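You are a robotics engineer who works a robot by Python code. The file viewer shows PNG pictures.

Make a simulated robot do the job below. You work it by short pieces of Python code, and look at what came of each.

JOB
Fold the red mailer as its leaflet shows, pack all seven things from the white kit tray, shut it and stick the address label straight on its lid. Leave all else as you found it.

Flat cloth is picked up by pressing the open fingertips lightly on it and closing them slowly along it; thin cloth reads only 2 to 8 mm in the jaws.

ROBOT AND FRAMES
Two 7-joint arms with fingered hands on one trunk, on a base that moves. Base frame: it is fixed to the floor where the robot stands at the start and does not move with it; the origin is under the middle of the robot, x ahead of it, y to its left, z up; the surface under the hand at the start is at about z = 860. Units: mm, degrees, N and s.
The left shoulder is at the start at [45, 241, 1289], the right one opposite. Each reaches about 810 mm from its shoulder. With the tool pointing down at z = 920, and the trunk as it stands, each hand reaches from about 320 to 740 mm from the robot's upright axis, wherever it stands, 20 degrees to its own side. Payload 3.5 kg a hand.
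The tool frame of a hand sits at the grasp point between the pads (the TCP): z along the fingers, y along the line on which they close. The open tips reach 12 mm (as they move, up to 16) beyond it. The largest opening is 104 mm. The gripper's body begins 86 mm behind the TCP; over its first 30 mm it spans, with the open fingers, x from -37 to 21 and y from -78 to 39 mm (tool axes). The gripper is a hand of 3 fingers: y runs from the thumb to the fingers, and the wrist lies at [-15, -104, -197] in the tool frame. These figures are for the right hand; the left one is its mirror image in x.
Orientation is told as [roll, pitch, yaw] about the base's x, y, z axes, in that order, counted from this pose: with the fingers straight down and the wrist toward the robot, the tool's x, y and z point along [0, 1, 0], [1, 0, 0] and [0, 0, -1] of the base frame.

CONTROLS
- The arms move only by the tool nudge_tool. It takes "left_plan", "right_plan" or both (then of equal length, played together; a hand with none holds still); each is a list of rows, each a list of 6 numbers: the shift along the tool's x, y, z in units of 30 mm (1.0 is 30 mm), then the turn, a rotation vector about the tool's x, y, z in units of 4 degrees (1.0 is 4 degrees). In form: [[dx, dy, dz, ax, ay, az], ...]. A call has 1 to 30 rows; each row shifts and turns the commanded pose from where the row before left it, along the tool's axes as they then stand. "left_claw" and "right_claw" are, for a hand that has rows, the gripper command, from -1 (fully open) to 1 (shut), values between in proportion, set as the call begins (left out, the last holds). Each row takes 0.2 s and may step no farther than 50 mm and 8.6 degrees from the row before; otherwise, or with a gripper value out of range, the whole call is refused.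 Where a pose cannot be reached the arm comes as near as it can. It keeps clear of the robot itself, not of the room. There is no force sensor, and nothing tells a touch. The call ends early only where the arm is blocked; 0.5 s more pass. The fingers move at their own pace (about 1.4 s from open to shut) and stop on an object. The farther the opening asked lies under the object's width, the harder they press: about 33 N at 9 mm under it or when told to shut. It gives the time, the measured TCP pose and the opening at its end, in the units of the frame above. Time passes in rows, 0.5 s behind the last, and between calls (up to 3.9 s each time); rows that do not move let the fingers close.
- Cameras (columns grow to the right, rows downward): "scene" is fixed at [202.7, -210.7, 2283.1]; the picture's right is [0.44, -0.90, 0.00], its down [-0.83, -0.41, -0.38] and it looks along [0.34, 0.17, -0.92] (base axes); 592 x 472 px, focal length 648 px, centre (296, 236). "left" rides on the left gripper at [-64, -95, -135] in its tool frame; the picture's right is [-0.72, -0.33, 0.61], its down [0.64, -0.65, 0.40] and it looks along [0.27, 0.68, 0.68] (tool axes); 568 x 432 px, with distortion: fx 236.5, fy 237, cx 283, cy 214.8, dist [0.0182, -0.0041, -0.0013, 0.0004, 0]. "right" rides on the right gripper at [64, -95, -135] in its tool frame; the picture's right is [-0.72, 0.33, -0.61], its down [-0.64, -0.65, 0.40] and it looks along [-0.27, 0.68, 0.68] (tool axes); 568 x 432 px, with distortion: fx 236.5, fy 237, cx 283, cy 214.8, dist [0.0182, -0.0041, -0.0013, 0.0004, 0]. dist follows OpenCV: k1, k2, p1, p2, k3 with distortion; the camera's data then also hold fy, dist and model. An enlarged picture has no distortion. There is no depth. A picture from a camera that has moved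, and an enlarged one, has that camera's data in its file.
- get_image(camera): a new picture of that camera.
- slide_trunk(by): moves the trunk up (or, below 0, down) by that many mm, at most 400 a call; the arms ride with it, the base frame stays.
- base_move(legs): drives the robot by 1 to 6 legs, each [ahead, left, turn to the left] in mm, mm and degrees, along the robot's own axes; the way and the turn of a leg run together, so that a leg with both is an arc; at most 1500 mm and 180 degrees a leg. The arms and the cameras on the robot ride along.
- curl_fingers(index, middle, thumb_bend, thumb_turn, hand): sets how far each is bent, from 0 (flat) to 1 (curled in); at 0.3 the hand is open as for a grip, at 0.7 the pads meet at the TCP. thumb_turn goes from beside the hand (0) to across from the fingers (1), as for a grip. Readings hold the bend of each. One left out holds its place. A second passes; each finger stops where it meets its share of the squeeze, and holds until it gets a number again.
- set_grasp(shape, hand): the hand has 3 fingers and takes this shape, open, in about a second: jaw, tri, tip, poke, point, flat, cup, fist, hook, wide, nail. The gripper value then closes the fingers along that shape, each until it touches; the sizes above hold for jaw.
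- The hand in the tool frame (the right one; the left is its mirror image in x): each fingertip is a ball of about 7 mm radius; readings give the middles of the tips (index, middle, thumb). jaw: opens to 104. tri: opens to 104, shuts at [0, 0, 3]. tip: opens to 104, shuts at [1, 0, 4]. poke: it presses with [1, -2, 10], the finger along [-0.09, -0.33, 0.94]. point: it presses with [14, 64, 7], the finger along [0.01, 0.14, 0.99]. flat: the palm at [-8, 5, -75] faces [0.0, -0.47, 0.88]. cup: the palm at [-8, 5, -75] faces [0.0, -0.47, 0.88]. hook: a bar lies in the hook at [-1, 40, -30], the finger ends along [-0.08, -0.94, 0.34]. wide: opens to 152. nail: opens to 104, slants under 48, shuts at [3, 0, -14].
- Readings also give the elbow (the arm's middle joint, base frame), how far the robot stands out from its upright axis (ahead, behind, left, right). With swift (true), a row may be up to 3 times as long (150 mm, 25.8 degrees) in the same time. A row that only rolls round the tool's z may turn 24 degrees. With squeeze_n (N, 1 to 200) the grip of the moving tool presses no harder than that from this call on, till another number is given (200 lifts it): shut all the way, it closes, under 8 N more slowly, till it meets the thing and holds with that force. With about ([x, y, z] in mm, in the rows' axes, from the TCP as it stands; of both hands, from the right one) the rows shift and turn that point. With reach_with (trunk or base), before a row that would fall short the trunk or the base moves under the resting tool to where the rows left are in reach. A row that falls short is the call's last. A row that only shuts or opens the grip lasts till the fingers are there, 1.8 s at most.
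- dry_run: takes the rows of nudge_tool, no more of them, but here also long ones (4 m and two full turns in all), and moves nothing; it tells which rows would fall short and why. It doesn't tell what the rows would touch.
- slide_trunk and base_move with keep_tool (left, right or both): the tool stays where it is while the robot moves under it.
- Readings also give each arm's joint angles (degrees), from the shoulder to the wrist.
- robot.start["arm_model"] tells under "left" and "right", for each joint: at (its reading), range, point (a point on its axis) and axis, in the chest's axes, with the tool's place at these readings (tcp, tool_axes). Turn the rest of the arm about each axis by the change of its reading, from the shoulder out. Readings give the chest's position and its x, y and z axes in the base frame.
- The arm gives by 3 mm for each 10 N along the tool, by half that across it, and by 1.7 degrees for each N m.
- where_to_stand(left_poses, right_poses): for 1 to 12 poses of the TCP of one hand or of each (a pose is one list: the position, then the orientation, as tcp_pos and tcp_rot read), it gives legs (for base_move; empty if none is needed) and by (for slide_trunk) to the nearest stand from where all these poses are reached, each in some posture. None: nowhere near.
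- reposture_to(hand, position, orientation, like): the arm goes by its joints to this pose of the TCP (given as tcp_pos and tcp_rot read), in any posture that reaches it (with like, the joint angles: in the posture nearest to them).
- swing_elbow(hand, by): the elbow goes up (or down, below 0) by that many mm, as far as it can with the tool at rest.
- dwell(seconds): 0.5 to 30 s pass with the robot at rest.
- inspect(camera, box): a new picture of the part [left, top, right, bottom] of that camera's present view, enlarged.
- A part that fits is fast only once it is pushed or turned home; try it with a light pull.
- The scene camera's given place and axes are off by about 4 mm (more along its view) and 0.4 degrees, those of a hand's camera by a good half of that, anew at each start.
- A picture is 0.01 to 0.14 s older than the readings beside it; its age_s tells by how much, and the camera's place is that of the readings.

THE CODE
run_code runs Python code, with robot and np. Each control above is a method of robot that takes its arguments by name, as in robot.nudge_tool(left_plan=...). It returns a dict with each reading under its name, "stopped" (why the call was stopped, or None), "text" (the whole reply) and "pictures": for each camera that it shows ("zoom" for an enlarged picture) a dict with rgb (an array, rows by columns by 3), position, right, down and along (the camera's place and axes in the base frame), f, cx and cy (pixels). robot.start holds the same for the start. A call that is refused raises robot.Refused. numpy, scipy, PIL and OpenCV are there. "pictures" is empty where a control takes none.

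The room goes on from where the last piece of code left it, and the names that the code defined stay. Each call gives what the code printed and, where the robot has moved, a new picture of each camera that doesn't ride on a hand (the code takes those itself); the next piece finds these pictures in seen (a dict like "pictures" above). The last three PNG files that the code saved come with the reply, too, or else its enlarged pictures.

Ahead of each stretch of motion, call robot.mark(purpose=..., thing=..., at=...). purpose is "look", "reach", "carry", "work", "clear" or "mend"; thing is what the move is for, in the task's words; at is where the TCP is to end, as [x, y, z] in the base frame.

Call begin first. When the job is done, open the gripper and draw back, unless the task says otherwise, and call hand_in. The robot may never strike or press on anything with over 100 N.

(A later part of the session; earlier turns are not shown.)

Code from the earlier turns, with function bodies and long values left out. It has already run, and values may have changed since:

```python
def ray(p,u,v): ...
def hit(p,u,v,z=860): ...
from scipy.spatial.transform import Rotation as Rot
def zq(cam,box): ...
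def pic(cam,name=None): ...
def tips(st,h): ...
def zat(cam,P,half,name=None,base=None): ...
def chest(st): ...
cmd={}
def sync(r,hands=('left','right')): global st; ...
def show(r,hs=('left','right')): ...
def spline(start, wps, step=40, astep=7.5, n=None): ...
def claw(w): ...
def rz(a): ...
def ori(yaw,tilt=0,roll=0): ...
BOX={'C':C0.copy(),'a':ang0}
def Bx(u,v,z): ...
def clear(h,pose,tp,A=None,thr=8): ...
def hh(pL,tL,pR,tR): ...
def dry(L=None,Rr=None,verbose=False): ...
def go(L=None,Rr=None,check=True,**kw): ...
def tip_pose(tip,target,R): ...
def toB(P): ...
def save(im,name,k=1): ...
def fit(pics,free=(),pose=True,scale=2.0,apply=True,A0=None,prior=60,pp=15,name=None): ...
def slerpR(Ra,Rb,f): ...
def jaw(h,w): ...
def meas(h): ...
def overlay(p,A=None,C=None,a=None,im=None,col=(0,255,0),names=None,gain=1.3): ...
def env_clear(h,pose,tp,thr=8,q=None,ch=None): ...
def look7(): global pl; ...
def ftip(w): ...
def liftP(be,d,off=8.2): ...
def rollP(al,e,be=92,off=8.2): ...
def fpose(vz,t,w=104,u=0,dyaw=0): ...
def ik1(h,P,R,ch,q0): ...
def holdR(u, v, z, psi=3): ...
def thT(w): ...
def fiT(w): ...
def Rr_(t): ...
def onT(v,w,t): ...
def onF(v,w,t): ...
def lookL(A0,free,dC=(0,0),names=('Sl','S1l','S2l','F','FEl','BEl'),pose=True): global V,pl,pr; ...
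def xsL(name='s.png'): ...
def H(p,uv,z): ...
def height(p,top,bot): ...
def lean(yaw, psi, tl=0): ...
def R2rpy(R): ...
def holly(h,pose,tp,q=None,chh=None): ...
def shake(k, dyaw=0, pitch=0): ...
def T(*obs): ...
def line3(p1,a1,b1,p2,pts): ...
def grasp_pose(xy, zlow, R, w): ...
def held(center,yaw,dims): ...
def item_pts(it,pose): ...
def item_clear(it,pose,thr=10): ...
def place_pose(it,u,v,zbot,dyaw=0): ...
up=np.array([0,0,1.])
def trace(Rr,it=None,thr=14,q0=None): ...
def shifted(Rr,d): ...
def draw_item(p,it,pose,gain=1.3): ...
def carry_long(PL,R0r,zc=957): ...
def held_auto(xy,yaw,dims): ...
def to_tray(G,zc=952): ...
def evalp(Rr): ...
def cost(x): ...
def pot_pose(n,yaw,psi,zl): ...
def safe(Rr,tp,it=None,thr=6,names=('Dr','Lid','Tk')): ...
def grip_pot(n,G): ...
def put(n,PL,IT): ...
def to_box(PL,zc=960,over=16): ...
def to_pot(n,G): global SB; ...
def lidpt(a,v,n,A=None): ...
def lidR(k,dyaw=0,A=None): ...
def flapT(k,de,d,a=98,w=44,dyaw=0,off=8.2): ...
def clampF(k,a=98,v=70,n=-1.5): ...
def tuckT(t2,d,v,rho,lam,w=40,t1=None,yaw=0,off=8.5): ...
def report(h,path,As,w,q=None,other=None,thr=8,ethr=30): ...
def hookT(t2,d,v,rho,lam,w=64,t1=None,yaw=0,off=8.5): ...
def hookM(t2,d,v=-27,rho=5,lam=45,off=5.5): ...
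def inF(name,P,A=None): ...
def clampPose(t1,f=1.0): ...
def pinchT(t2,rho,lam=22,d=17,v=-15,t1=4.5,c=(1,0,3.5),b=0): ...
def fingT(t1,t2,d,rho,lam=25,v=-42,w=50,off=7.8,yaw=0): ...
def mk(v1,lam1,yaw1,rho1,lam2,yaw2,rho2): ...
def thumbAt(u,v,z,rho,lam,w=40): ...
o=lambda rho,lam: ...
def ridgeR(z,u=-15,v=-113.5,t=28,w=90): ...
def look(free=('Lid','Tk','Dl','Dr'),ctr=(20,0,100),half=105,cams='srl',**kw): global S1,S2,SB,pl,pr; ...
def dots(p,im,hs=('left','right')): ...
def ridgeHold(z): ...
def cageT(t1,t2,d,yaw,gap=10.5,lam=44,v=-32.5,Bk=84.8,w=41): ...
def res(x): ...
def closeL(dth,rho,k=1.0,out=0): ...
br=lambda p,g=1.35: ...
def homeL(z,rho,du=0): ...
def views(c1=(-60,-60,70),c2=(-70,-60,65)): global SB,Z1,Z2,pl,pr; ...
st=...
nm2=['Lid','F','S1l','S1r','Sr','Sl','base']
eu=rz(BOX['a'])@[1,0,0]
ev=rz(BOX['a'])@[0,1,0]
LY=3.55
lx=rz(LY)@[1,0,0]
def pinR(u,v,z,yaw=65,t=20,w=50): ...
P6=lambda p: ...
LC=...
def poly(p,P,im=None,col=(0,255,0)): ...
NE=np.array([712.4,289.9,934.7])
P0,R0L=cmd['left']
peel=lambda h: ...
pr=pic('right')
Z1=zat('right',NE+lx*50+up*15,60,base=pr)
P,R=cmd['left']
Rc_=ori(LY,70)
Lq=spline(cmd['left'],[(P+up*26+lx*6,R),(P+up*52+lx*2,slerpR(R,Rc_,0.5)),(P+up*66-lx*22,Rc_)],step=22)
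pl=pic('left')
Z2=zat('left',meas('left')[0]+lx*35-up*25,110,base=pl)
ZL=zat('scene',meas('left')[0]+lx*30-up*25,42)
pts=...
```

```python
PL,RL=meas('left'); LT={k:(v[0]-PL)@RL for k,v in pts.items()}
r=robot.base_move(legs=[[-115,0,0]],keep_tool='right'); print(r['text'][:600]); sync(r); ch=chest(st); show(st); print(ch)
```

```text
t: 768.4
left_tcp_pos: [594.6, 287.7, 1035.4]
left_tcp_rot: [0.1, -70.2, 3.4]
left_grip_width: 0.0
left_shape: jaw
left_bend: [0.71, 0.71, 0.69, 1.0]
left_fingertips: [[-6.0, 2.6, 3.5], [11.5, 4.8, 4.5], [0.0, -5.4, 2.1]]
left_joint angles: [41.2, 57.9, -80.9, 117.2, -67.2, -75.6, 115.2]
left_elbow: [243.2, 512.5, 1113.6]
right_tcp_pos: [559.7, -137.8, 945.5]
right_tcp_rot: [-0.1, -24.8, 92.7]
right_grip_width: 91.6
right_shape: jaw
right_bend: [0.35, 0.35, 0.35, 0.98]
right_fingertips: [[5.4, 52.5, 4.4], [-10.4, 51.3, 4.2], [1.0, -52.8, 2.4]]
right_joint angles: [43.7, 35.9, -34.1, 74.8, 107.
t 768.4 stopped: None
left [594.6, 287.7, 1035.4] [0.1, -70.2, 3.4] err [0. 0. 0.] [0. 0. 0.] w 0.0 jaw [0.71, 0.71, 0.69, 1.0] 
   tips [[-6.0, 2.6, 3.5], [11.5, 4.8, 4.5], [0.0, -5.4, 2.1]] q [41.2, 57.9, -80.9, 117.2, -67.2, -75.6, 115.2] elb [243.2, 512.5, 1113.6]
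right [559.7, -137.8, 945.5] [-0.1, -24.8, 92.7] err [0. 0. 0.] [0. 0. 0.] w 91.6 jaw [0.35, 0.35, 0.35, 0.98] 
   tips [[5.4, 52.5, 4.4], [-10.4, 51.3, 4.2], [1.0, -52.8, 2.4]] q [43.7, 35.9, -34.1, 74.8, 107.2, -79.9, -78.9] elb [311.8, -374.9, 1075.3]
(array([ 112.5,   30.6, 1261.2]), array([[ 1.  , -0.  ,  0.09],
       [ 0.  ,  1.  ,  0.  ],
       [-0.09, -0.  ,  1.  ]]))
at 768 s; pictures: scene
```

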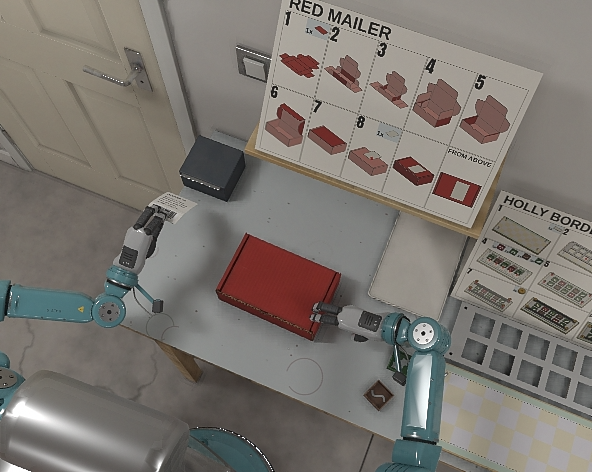

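```python
def align(Rh,lat_tool,want):
    c=Rh@lat_tool; ax=np.cross(c,want); return Rot.from_rotvec(ax/np.linalg.norm(ax)*np.arcsin(np.linalg.norm(ax))).as_matrix()@Rh
lat=LT['FL']-LT['FR']; lat/=np.linalg.norm(lat); FC=(LT['FL']+LT['FR'])/2
RLab=align(cmd['left'][1],lat,ev); print(R2rpy(RLab))
HV=tip_pose(FC,Bx(57.3,-20.5,72+13),RLab); print(HV[0].round(1),toB(HV[0]).round(1))
P,R=cmd['left']
Lq=spline(cmd['left'],[(np.array([590,150,1034.]),slerpR(R,RLab,0.5)),(HV[0]+[1,35,8],RLab),HV],step=36)
fin=(Bx(-44.8,toB(HV[0])[1],87),RLab)
def dabR(u,z,psi=6,v=-20.5): return holdR(u,v,z,psi)
hov=dabR(36,125,8,v=-95); P2,R2_=cmd['right']
Rq=spline(cmd['right'],[(P2+[15,-5,22],slerpR(R2_,hov[1],0.3)),(hov[0]+[0,-22,0],hov[1])],n=len(Lq))
for l,r_ in zip(Lq,Rq): print(toB(l[0]).round(),clear('left',l,jaw('left',0),thr=15),'|',toB(r_[0]).round(),clear('right',r_,jaw('right',60),thr=10),hh(l,jaw('left',0),r_,jaw('right',46)))
print(clear('left',fin,jaw('left',0),thr=12),env_clear('left',fin,jaw('left',0),thr=25),hh(fin,jaw('left',0),dabR(38,82),jaw('right',46)))
print(dry(Lq+[fin,(fin[0]-eu*40,fin[1])],Rq+[dabR(38,100),dabR(38,78)],verbose=True))
```

```text
[ -3.12 -70.14   5.62]
[ 582.8   -6.5 1014. ] [-19.5 -23.6 154. ]
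[ -2. 237. 175.]  | [ -41. -158.   95.]  (272, 'cam', 'finger')
[ -4. 204. 175.]  | [ -36. -159.  103.]  (246, 'cam', 'finger')
[ -6. 172. 175.]  | [ -29. -160.  109.]  (221, 'cam', 'finger')
[ -8. 139. 174.]  | [ -21. -158.  113.]  (198, 'cam', 'finger')
[-10. 106. 173.]  | [ -12. -154.  117.]  (178, 'cam', 'finger')
[-13.  73. 170.]  | [  -2. -148.  120.]  (150, 'tipI', 'finger')
[-15.  41. 166.]  | [   9. -139.  123.]  (107, 'tipI', 'finger')
[-18.   8. 162.]  | [  22. -129.  124.]  (65, 'tipI', 'finger')
[-19. -24. 154.]  | [  35. -117.  125.]  (32, 'tipI', 'finger')
F-thumb:-2.1 Lid-thumb:2.9 Lid-tipT:5.5 Tk-thumb:2.9 table-cam:15.9 (55, 'finger', 'palm')
DRY: every row is in reach
left fingertips at the last pose, as now bent (base frame): [[523.0, -14.0, 950.0], [522.0, 3.0, 951.0], [517.0, -9.0, 942.0]]
right fingertips at the last pose, as now bent (base frame): [[634.0, 51.0, 931.0], [651.0, 51.0, 934.0], [643.0, -54.0, 935.0]]
True
at 768 s; pictures: scene
```

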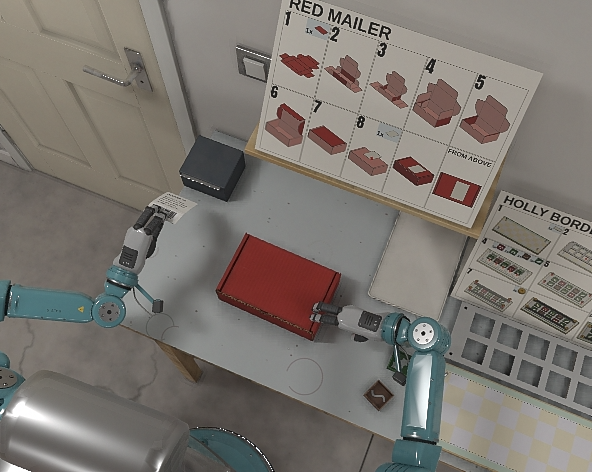

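```python
hov=dabR(36,118,8,v=-135)
Rq=spline(cmd['right'],[(P2+[22,-2,20],slerpR(R2_,hov[1],0.3)),hov],n=len(Lq))
assert not [c for c in [clear('right',p,jaw('right',80),thr=6) for p in Rq] if c]
robot.mark(purpose='carry',thing='address label',at=[float(x) for x in fin[0].round()])
go(Lq+[HV],Rq+[hov],rc=claw(46))
def lview():
    global pl,pr,ZL,Z2,Z1
    pl=pic('left'); pr=pic('right'); ZL=zat('scene',Bx(5,-20,85),48); Z2=zat('left',Bx(25,-20,95),110,base=pl); Z1=zat('right',Bx(10,-20,95),120,base=pr)
    TG=np.array([Bx(57.3,17.7,72),Bx(57.3,-58.7,72),Bx(-57.3,-58.7,69.5),Bx(-57.3,17.7,69.5)])
    save(poly(ZL,TG),'s.png',2); save(poly(Z2,TG,br(Z2,1.3)),'l.png',2); save(poly(Z1,TG,br(Z1,1.2)),'r.png',2)
lview()
```

```text
t 770.7 stopped: None
left [584.2, -7.0, 1016.5] [-3.3, -70.1, 5.8] err [ 1.4 -0.5  2.5] [-0.1  0.   0. ] w 0.0 jaw [0.71, 0.71, 0.69, 1.0] 
   tips [[-6.0, 2.6, 3.5], [11.5, 4.8, 4.5], [0.0, -5.4, 2.1]] q [40.7, 5.4, -85.3, 89.9, -71.2, -86.2, 94.1] elb [309.1, 270.3, 1014.7]
right [643.8, -115.3, 977.9] [-7.8, 0.8, 91.2] err [ 2.7  1.1 -0.1] [-0.2  0.2 -0.2] w 45.4 jaw [0.52, 0.52, 0.53, 1.0] 
   tips [[6.0, 30.1, 3.9], [-11.5, 30.2, 4.2], [0.2, -30.7, 2.8]] q [63.4, 27.1, -47.3, 70.4, 82.8, -79.6, -64.7] elb [378.1, -326.6, 1134.3]
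at 771 s; pictures: scene, s.png, l.png, r.png
```

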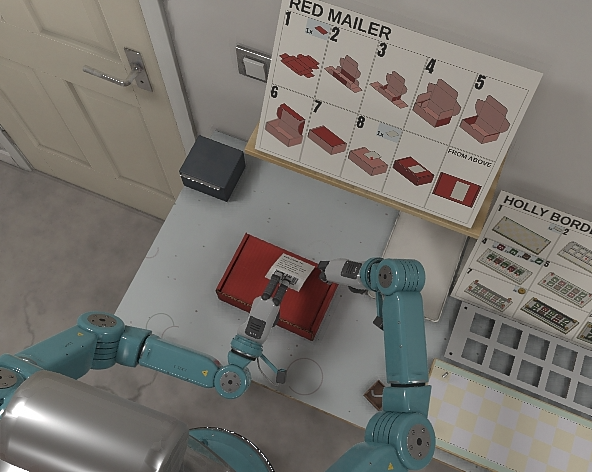

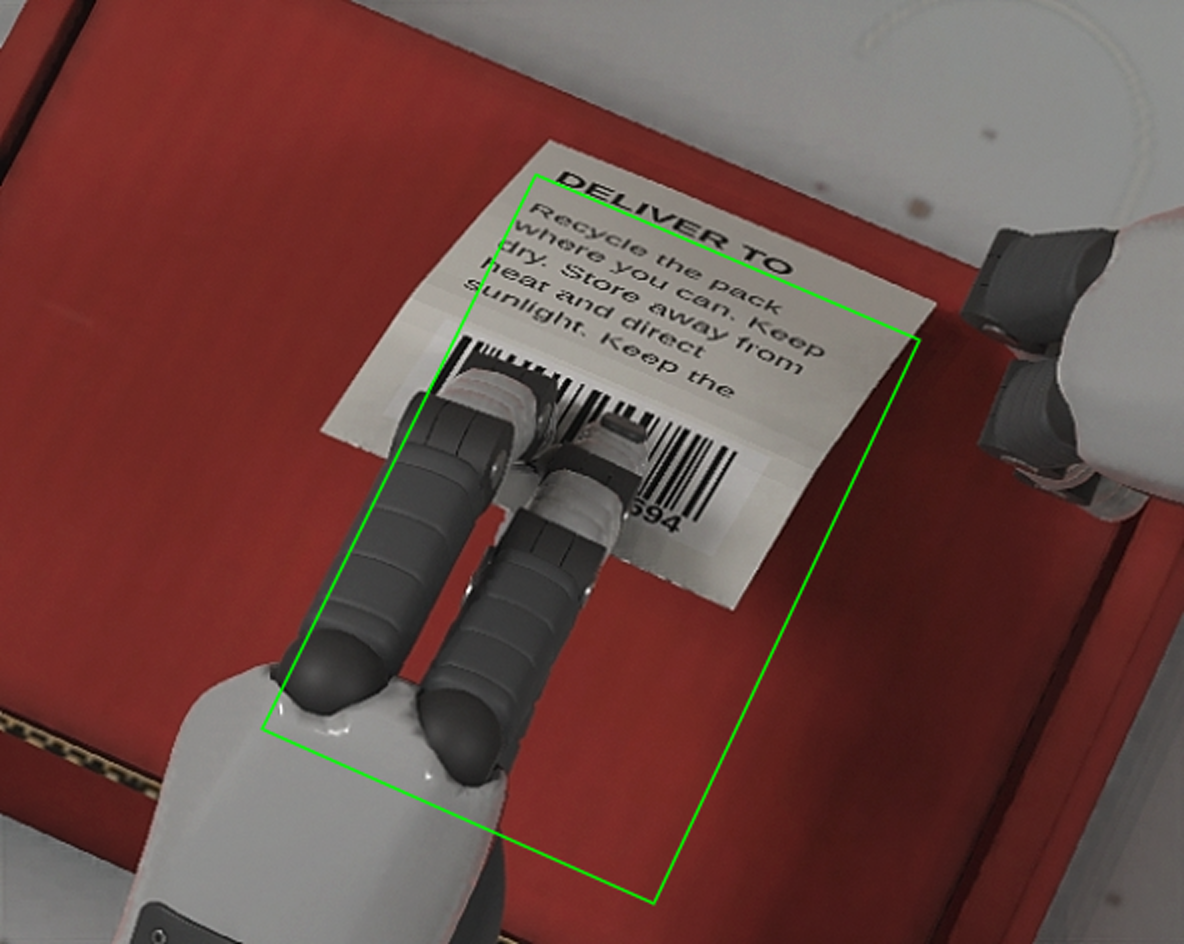

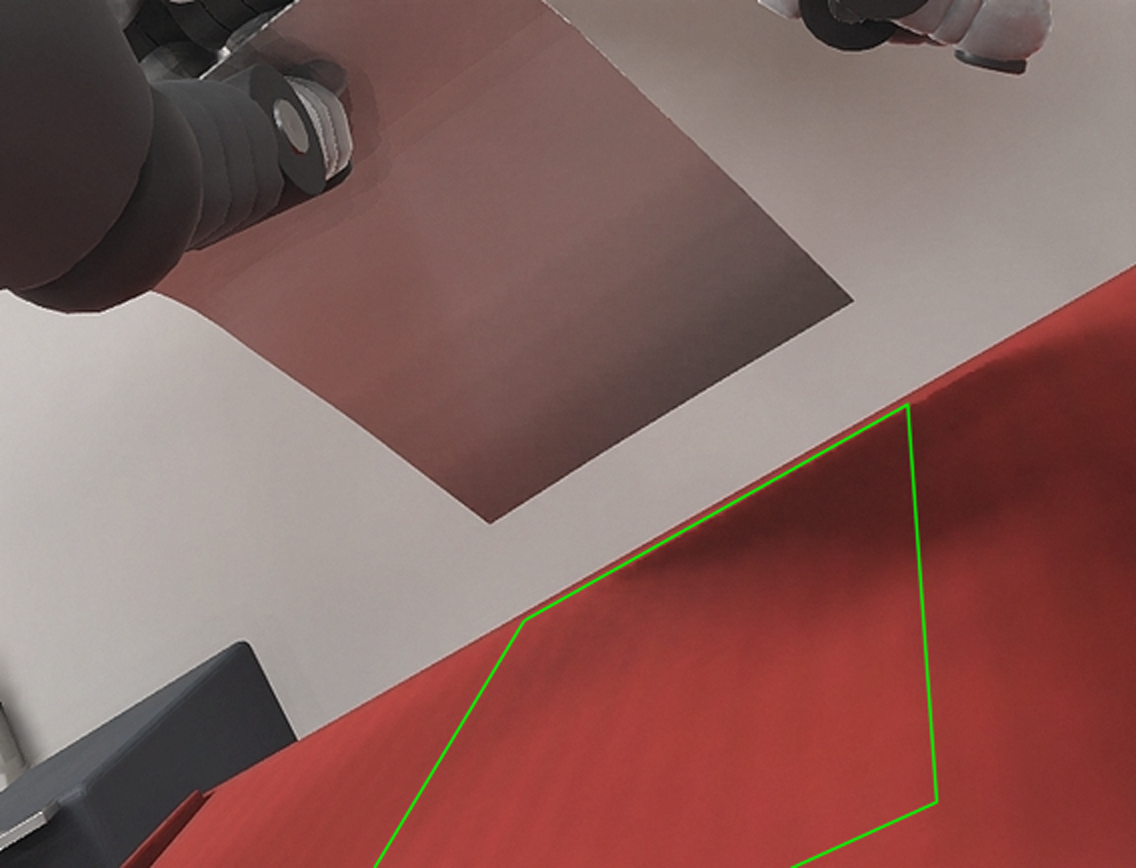

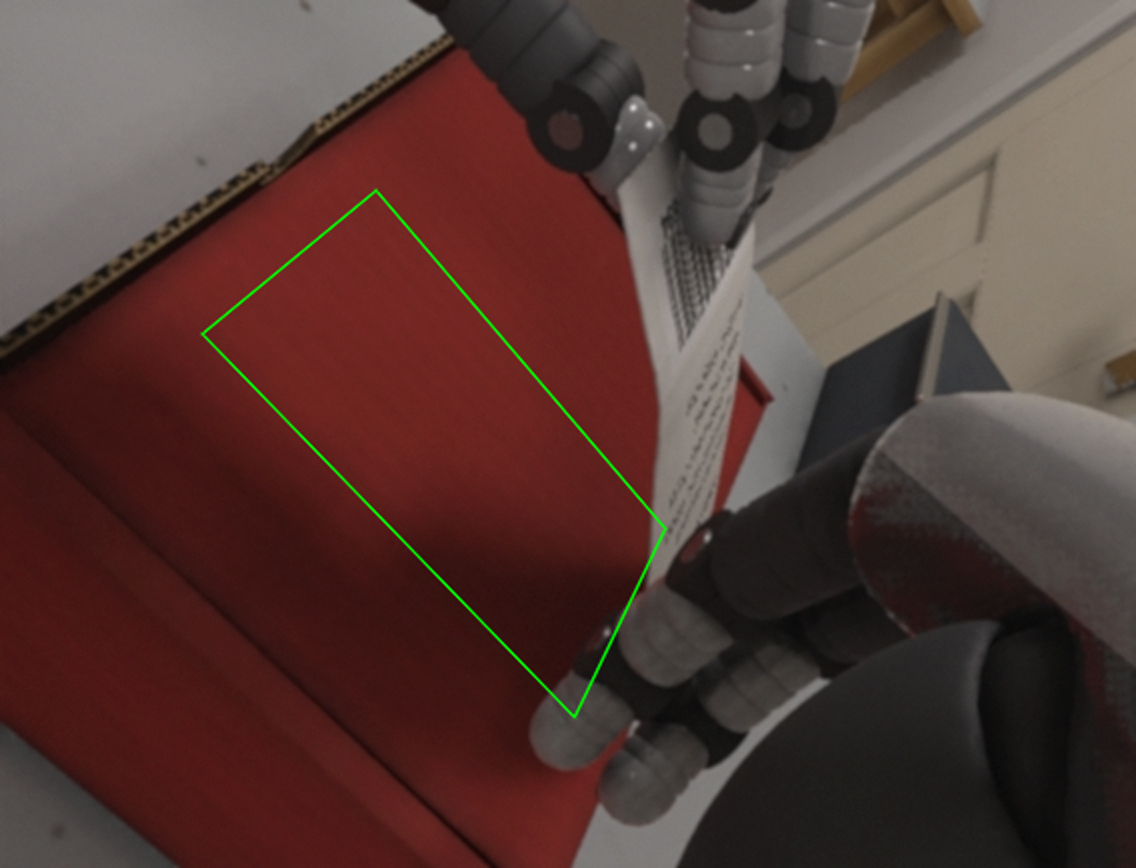

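```python
FR=T((ZL,(937,302)),(Z2,(854,301)))[0]; FL=T((ZL,(550,140)),(Z2,(490,524)))[0]
print(toB(FR).round(1),toB(FL).round(1),'yaw vs box',np.degrees(np.arctan2(-(toB(FL)-toB(FR))[0],76.3)).round(2))
# lid's back edge and side slots in the same scene picture
be=[toB(H(ZL,uv,932)) for uv in ((354,0),(700,146),(975,267))]; print(np.round(be,1),'back edge yaw',np.degrees(np.arctan2(-(be[0]-be[2])[0],(be[0]-be[2])[1])).round(2))
sl=[toB(H(ZL,uv,932)) for uv in ((1122,535),(942,935))]; print(np.round(sl,1),np.degrees(np.arctan2((sl[0]-sl[1])[1],(sl[0]-sl[1])[0])).round(2))
print('near corners at z of pinch',[toB(H(ZL,uv,cmd['left'][0][2]+5)).round(1) for uv in ((735,610),(320,430))])
print('lid z from left cam',[toB(hit(Z2,*np.array(uv)/2,932)).round(0) for uv in ((700,512),)] if False else '')
for uv in ((700,514),(1100,284)):
    d=ray(Z2,uv[0]/2,uv[1]/2); o=Z2['position']; t=(75.5-toB(o)[0])/(d@eu); print('back edge',toB(o+t*d).round(1))
```

```text
[ 59.9 -61.2  87.6] [59.4 15.1 87. ] yaw vs box 0.38
[[ 74.4  62.4  72. ]
 [ 74.8  -7.3  72. ]
 [ 74.3 -62.3  72. ]] back edge yaw -0.06
[[  38.6 -106.8   72. ]
 [ -42.1 -107.4   72. ]] 0.43
near corners at z of pinch [array([-28.7, -60.7, 159. ]), array([-29. ,  15.8, 159. ])]
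lid z from left cam 
back edge [ 75.5 -14.5  69.5]
back edge [ 75.5 -92.5  70. ]
at 771 s; pictures: none, as the robot has not moved
```

```python
P,R=cmd['left']; Pc=P-eu*2.3+ev*2.5-up*16
lay=lambda Hh,back:(Pc-up*(67.5-Hh)-eu*back,R)
Lq=[(Pc+up*7,R),(Pc,R)]+[lay(*s) for s in ((58,7),(50,12),(42,15.8),(34,18.8),(26,21.6),(19.5,23.4))]
print(toB(Lq[-1][0]).round(1))
robot.mark(purpose='carry',thing='address label',at=[float(x) for x in Lq[-1][0].round()])
go(Lq,None); print(toB(tips(st,'left')).round(1)); lview()
```

```text
[-45.2 -21.1  90. ]
t 773.4 stopped: None
left [557.3, -5.3, 951.1] [-3.4, -70.0, 5.6] err [ 0.3 -0.6  1.1] [-0.1  0.1 -0.3] w 0.0 jaw [0.71, 0.71, 0.69, 1.0] 
   tips [[-6.0, 2.6, 3.5], [11.5, 4.8, 4.5], [0.0, -5.4, 2.1]] q [35.7, 4.1, -89.7, 80.6, -76.3, -88.9, 103.4] elb [282.6, 262.6, 997.4]
[[-40.6 -27.6  92.5]
 [-39.2 -10.1  93.8]
 [-44.8 -21.8  85.3]]
at 773 s; pictures: scene, s.png, l.png, r.png
```

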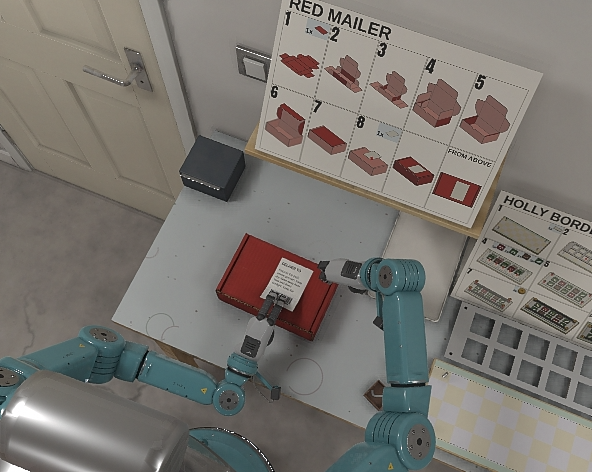

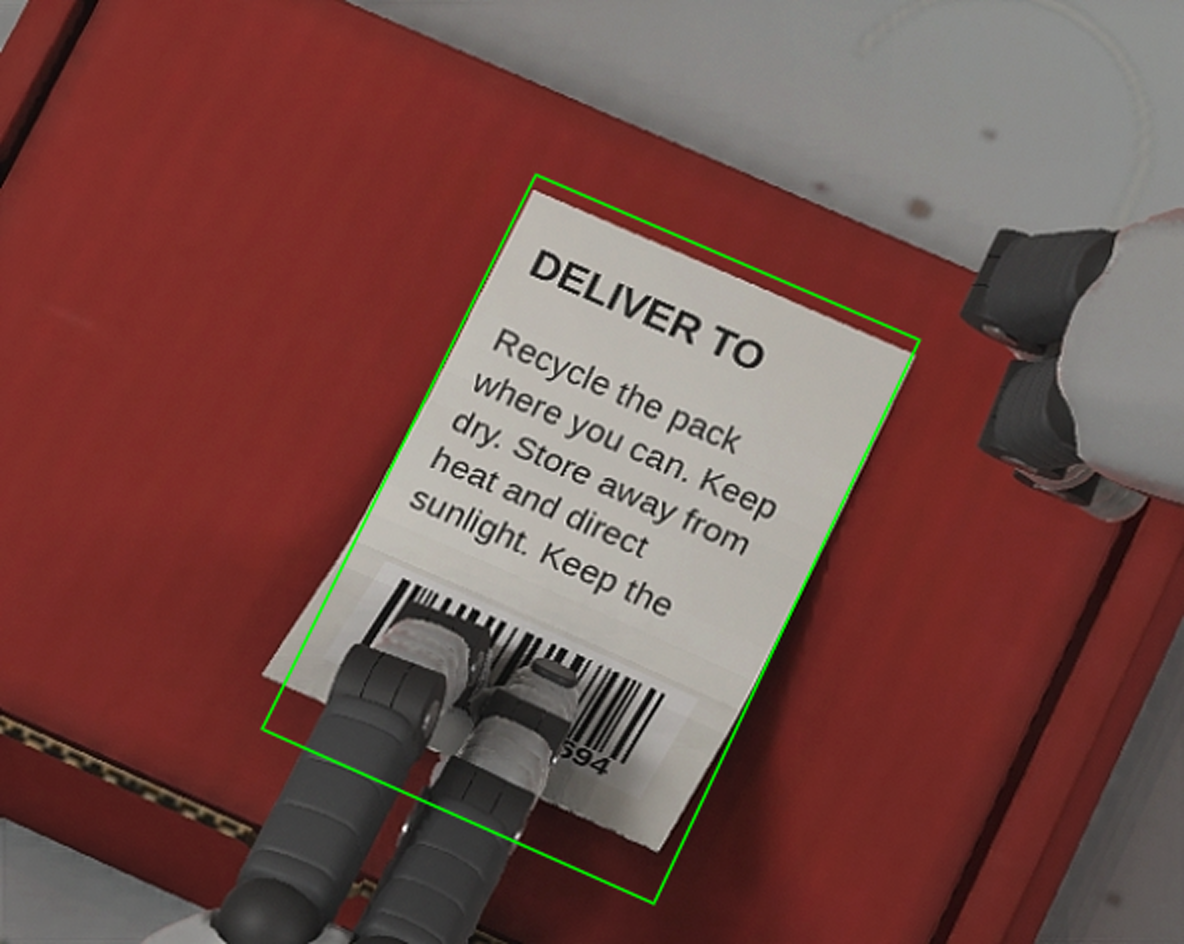

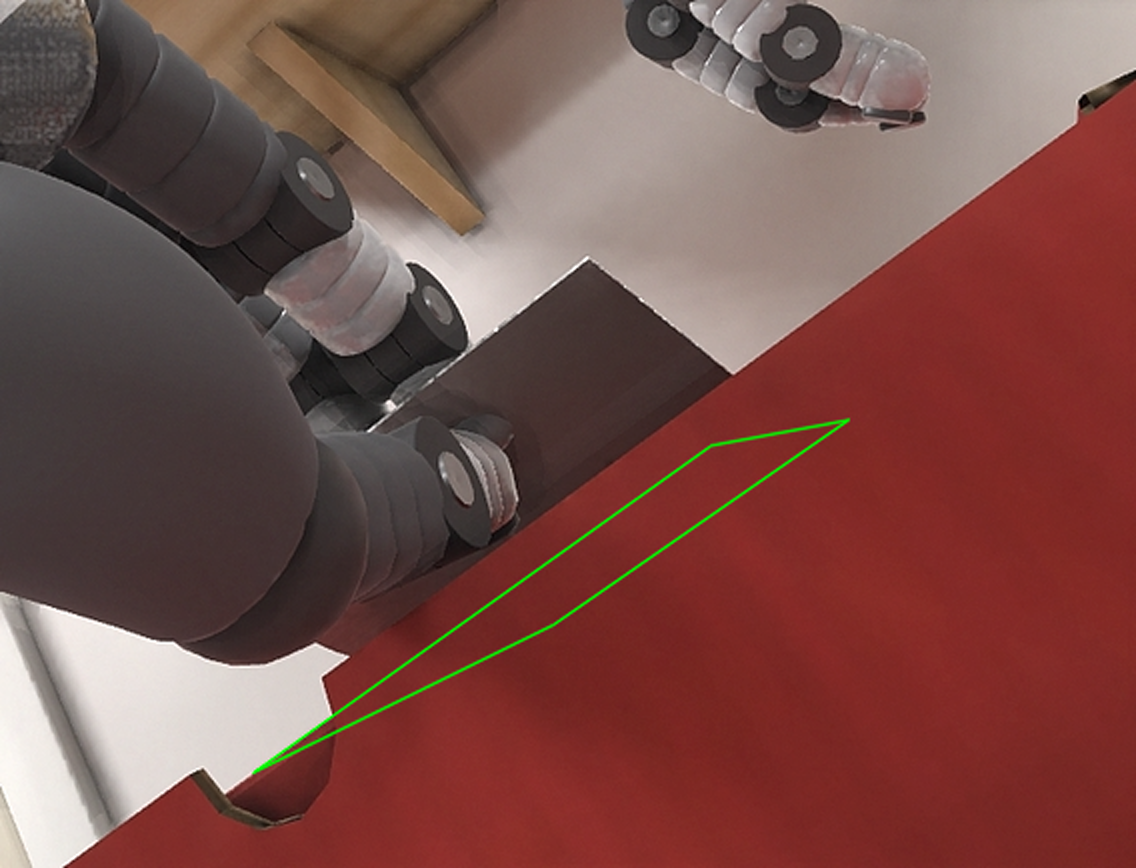

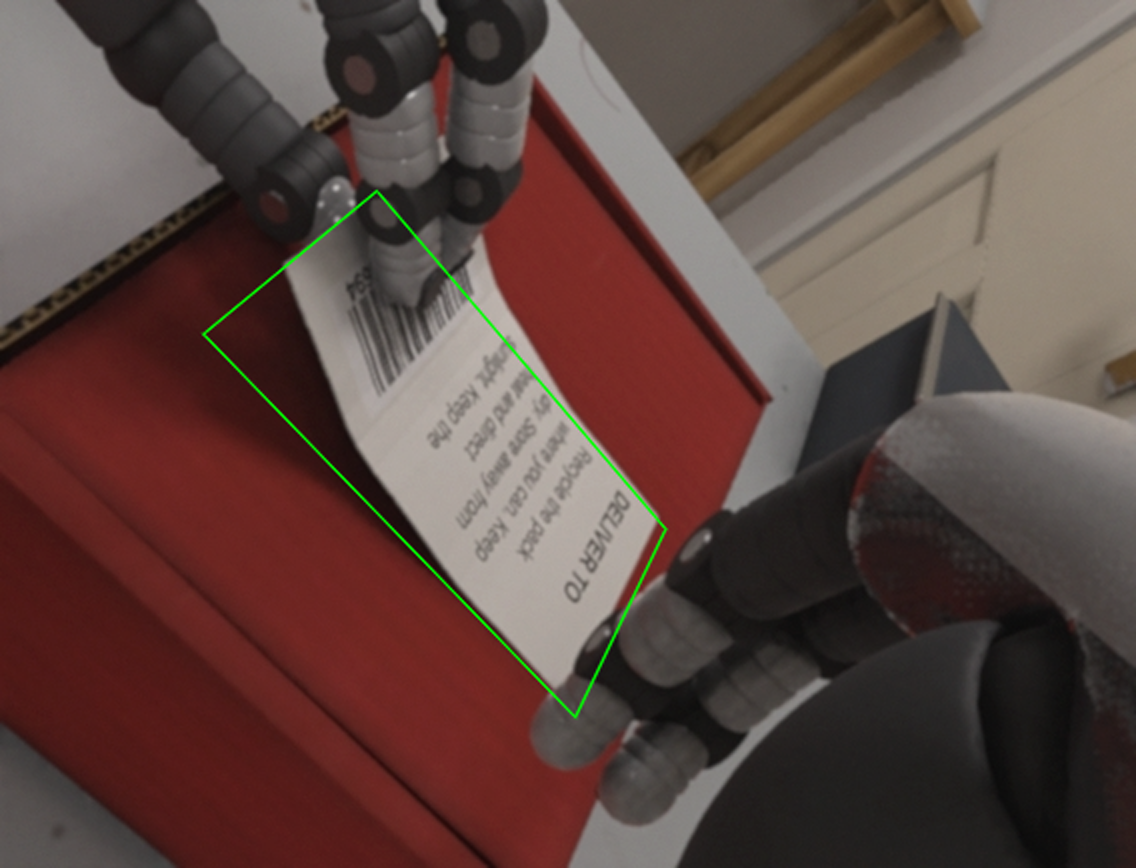

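```python
eR=np.array([2.0,0.8,0])
dab=lambda u,z,psi=4,v=-20.8:(dabR(u,z,psi,v)[0]-eR,dabR(u,z,psi,v)[1])
Rq=spline(cmd['right'],[dab(37,110,6,-60),dab(37,94)],step=32)+[dab(37,84),dab(37,78.5)]
print([hh(meas('left'),st['left_fingertips'],p,jaw('right',46))[0] for p in Rq])
robot.mark(purpose='work',thing='press the address label on the lid',at=[float(x) for x in Rq[-1][0].round()])
go(None,Rq+[Rq[-1]]); print(toB(tips(st,'right')).round(1)); lview()
```

```text
[59, 54, 53, 57, 55, 53]
t 775.2 stopped: None
right [638.2, -0.3, 944.0] [-3.9, 0.1, 91.4] err [1.1 2.7 5.5] [ 0.5  0.1 -0.1] w 45.2 jaw [0.53, 0.52, 0.53, 1.0] 
   tips [[6.5, 28.9, 4.3], [-11.5, 30.2, 4.2], [0.2, -30.7, 2.8]] q [64.7, 10.8, -51.6, 58.2, 77.4, -74.8, -60.5] elb [399.6, -243.4, 1123.5]
[[ 30.   10.1  79.2]
 [ 47.9  11.3  80.5]
 [ 36.1 -49.6  81.2]]
at 775 s; pictures: scene, s.png, l.png, r.png
```

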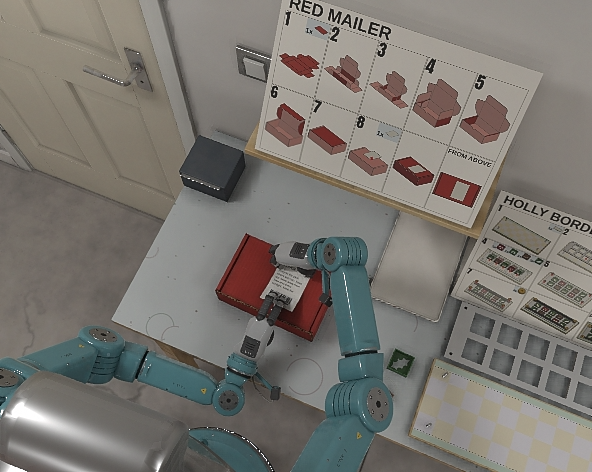

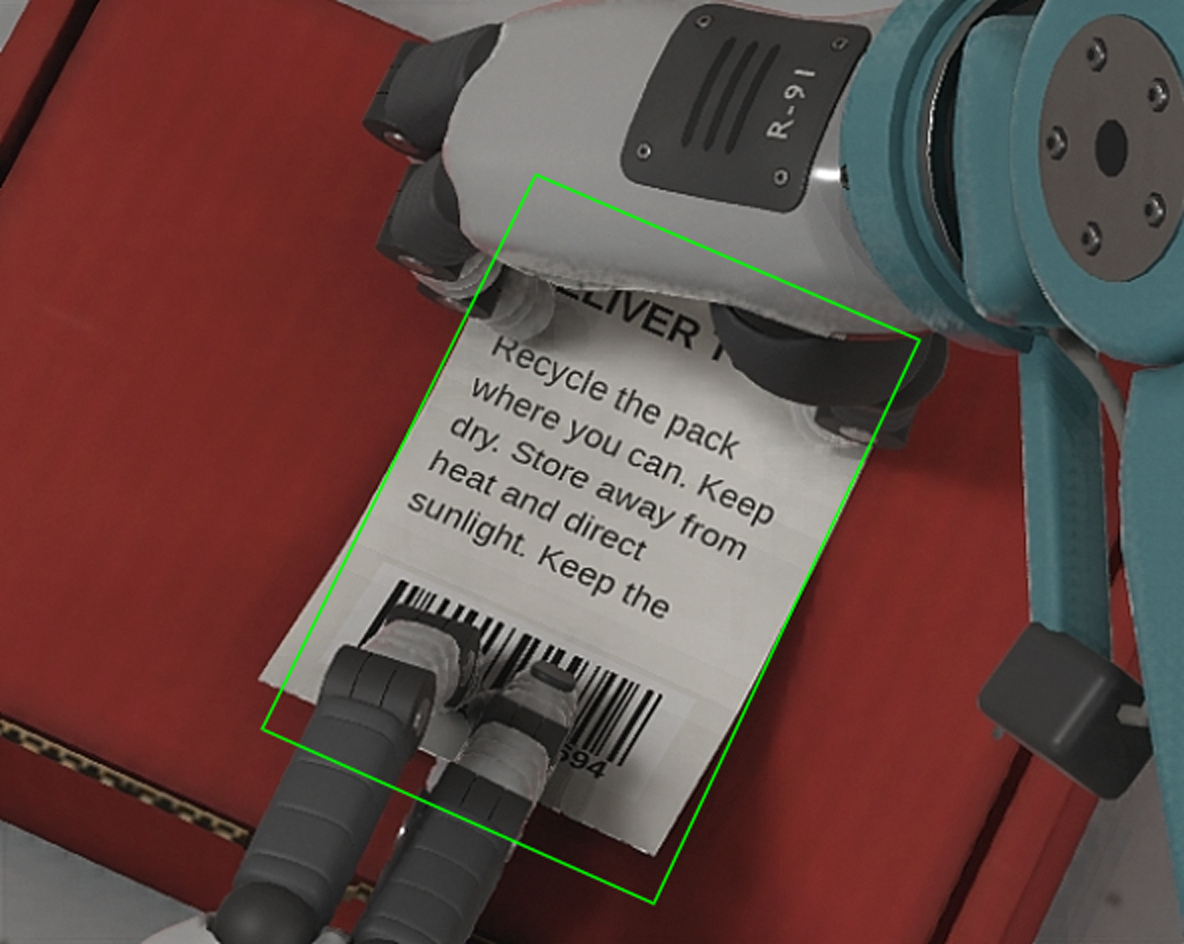

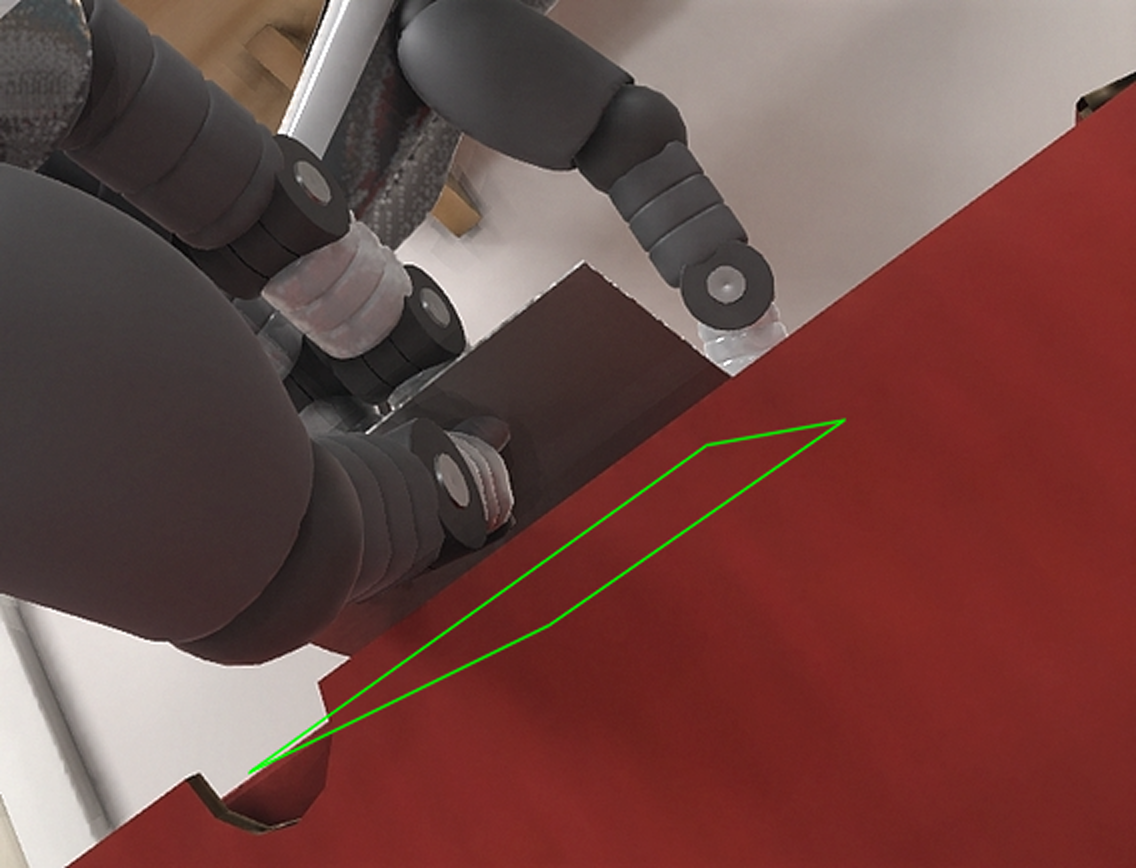

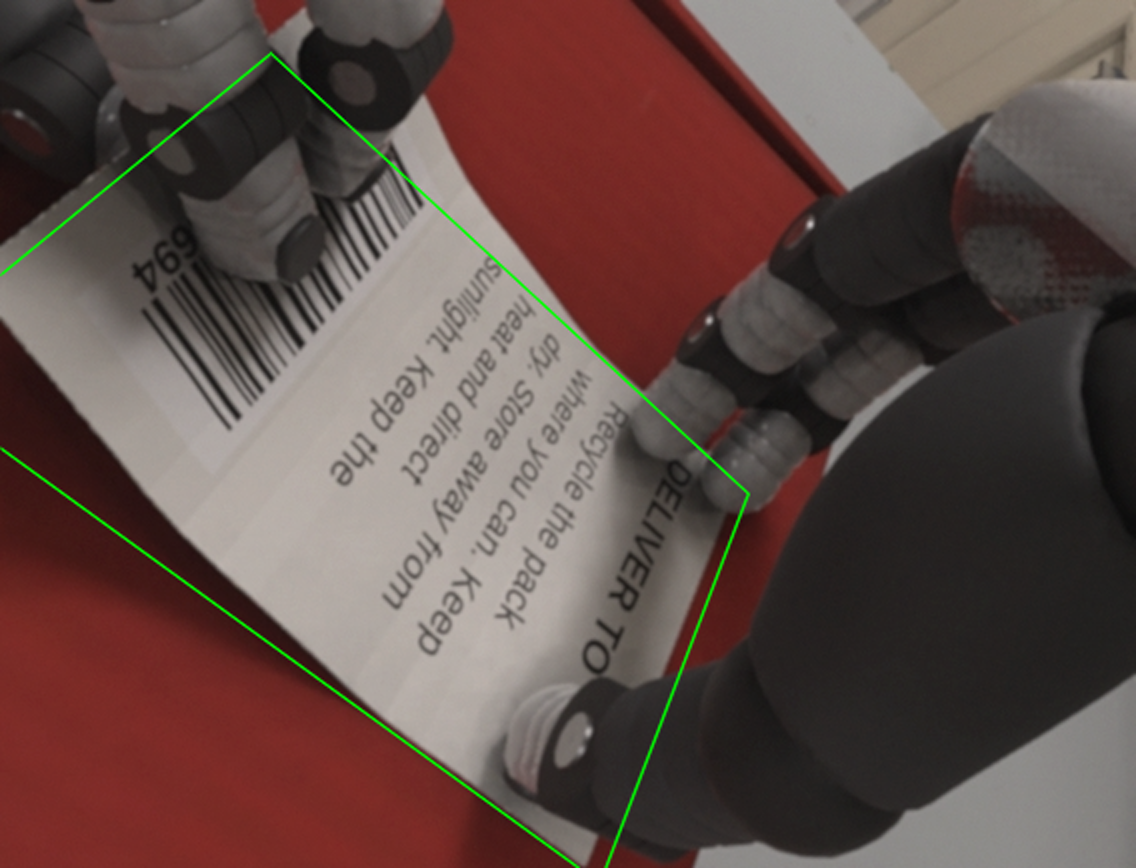

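```python
P,R=cmd['left']; Rr_=ori(-12,58)
Lq=[(P+up*2,R),(P+up*6,R),(P+up*7-eu*6,R),(P+up*6-eu*20,R),(P+up*8-eu*38,R)]
Lq+=spline(Lq[-1],[(P+up*30-eu*52+ev*50,slerpR(R,Rr_,0.35)),(np.array([512,190,1015.]),Rr_)],step=38)
for p in Lq: print(toB(p[0]).round(),clear('left',p,jaw('left',16),thr=6),env_clear('left',p,jaw('left',16),thr=15))
robot.mark(purpose='clear',thing='address label',at=[float(x) for x in Lq[-1][0].round()])
go(Lq,None,lc=claw(16)); lview()
```

```text
[-45. -21.  92.] F-thumb:-6.6 Lid-thumb:-0.7 Lid-tipT:3.1 Tk-thumb:-0.7 
[-45. -21.  96.] F-thumb:-3.1 Lid-thumb:2.6 Tk-thumb:2.6 
[-51. -21.  97.] F-thumb:1.1 Lid-thumb:5.2 Tk-thumb:5.4 
[-65. -21.  96.] F-thumb:3.0 F-tipT:5.5 
[-83. -21.  98.]  
[-94.   9. 112.]  
[-97.  40. 124.]  
[-96.  73. 134.]  
[-94. 106. 142.]  
[-90. 140. 150.]  
[-85. 175. 155.]  
t 778.7 stopped: None
left [513.0, 188.2, 1016.2] [-0.5, -57.9, -11.5] err [ 1.  -1.8  1.2] [-0.2  0.2  0.1] w 15.4 jaw [0.64, 0.64, 0.64, 1.0] 
   tips [[-5.8, 15.2, 4.6], [11.2, 14.9, 2.6], [-0.3, -16.0, 3.1]] q [41.3, 58.1, -89.8, 133.4, -62.4, -70.5, 104.6] elb [240.4, 514.5, 1111.7]
at 779 s; pictures: scene, s.png, l.png, r.png
```

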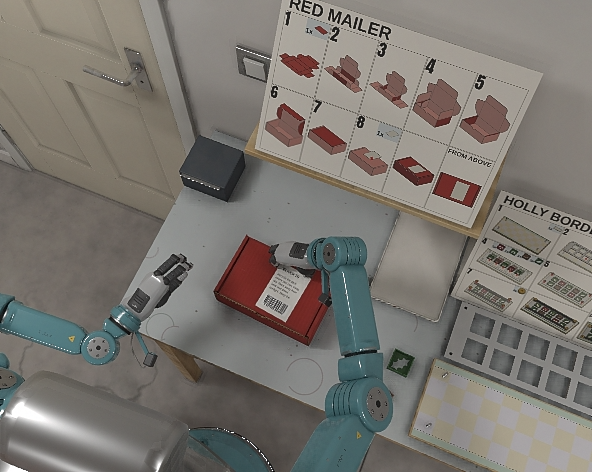

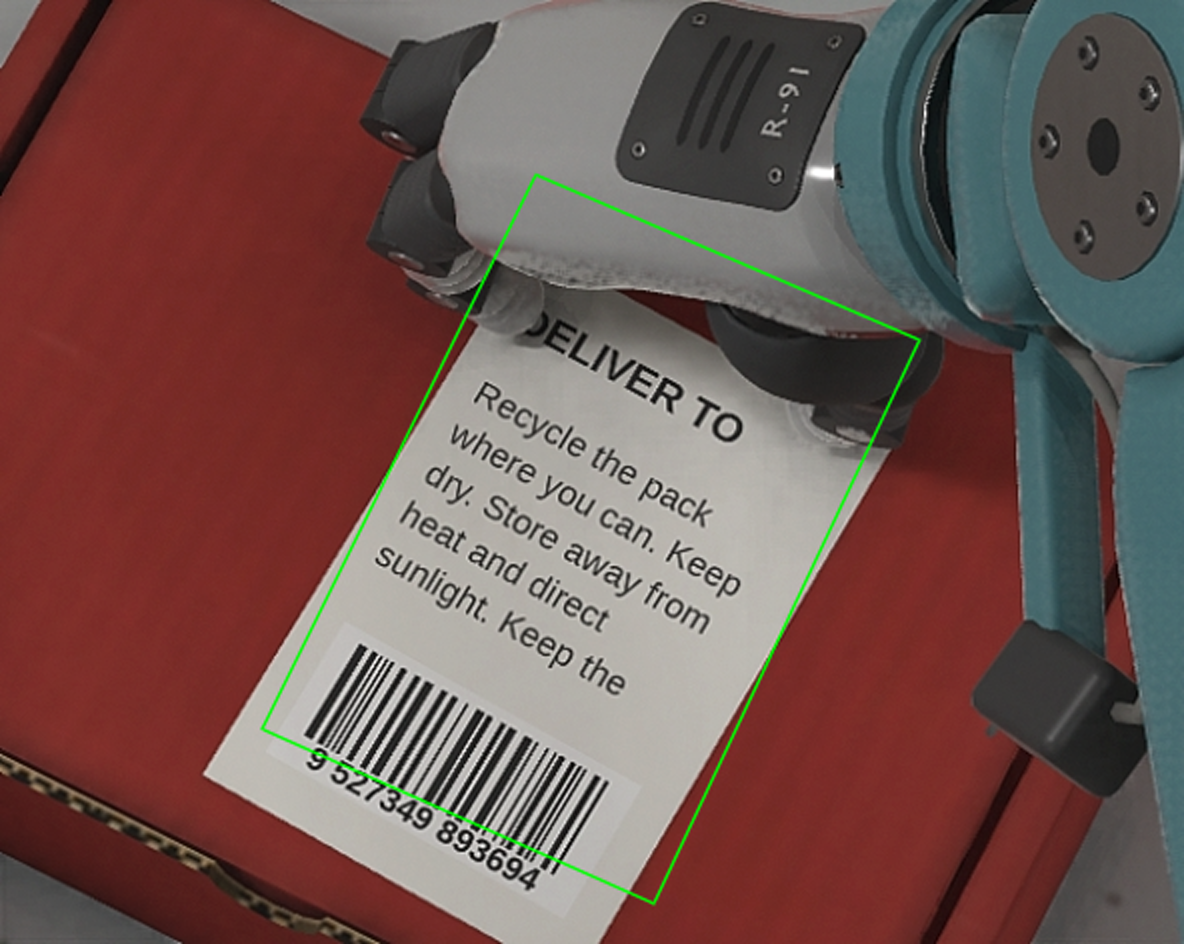

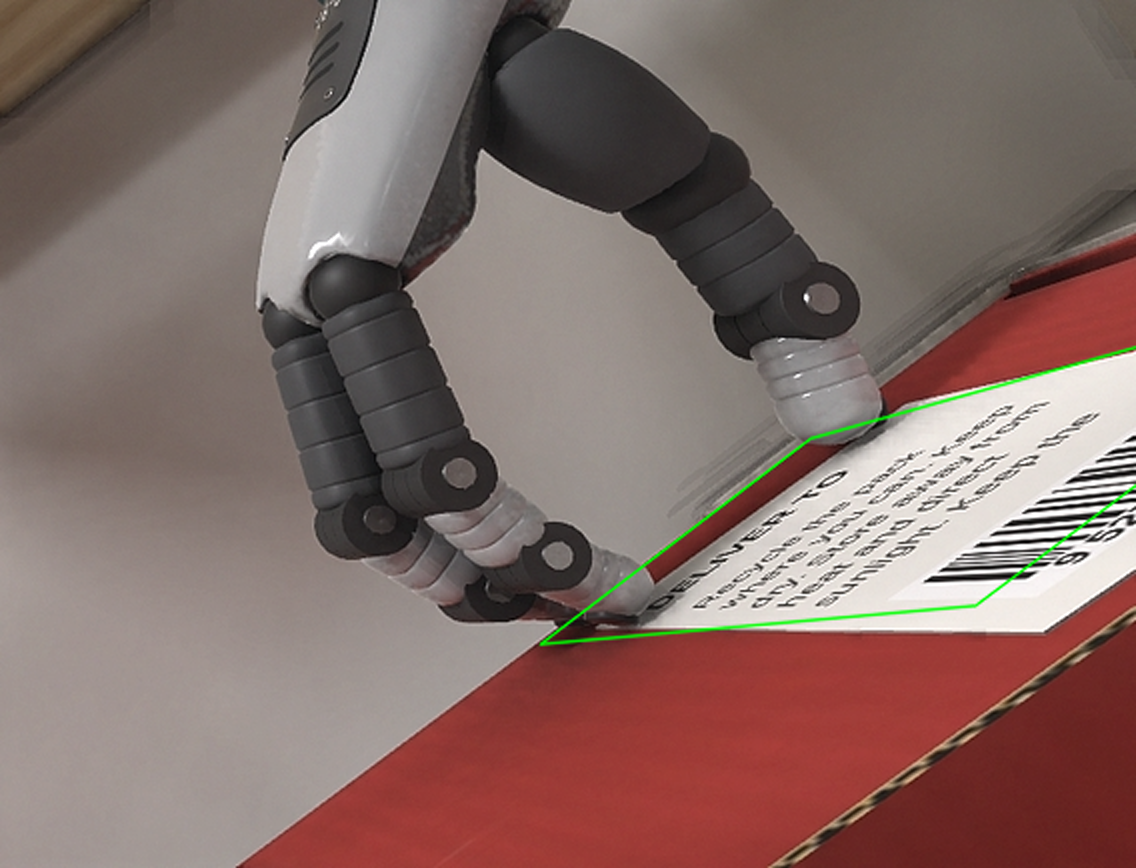

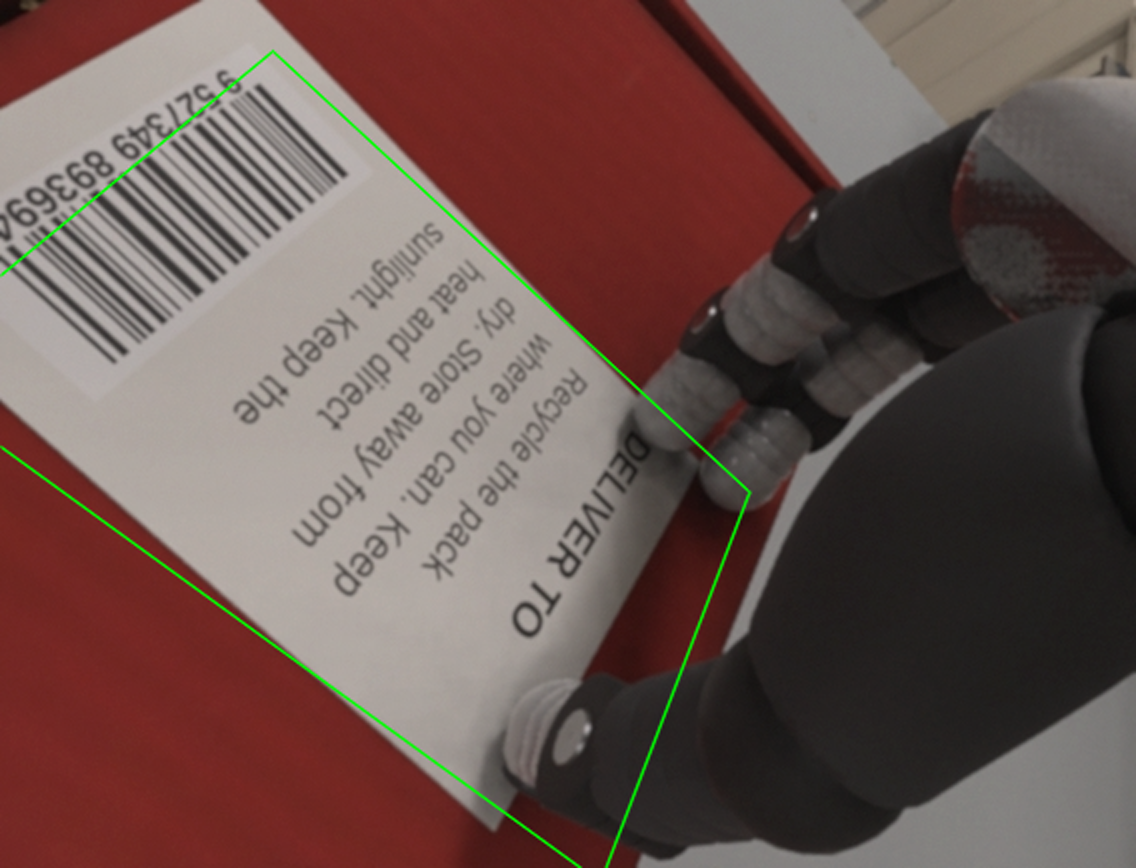

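```python
BOX['C']=np.array([590.,21.]); BOX['a']=-3.5
ZS=zat('scene',Bx(0,0,60),85); S1=zq('scene',[195,215,300,310]); S2=zq('scene',[255,260,355,360])
A,C,a=fit([S1,S2,ZS],free=('F',),apply=True,scale=1.0); eu=rz(BOX['a'])@[1,0,0]; ev=rz(BOX['a'])@[0,1,0]
ZL=zat('scene',Bx(-20,-30,70),52); Z2=zat('left',Bx(-30,0,60),130)
save(overlay(ZS,gain=1.3,names=nm2),'s.png',2); save(br(ZL,1.2),'a.png',2); save(br(Z2,1.1),'l.png',2)
```

```text
fit C [592.   19.3] a -0.97 {'F': np.float64(87.9)} med 0.77 in 0.7
at 779 s; pictures: s.png, a.png, l.png
```

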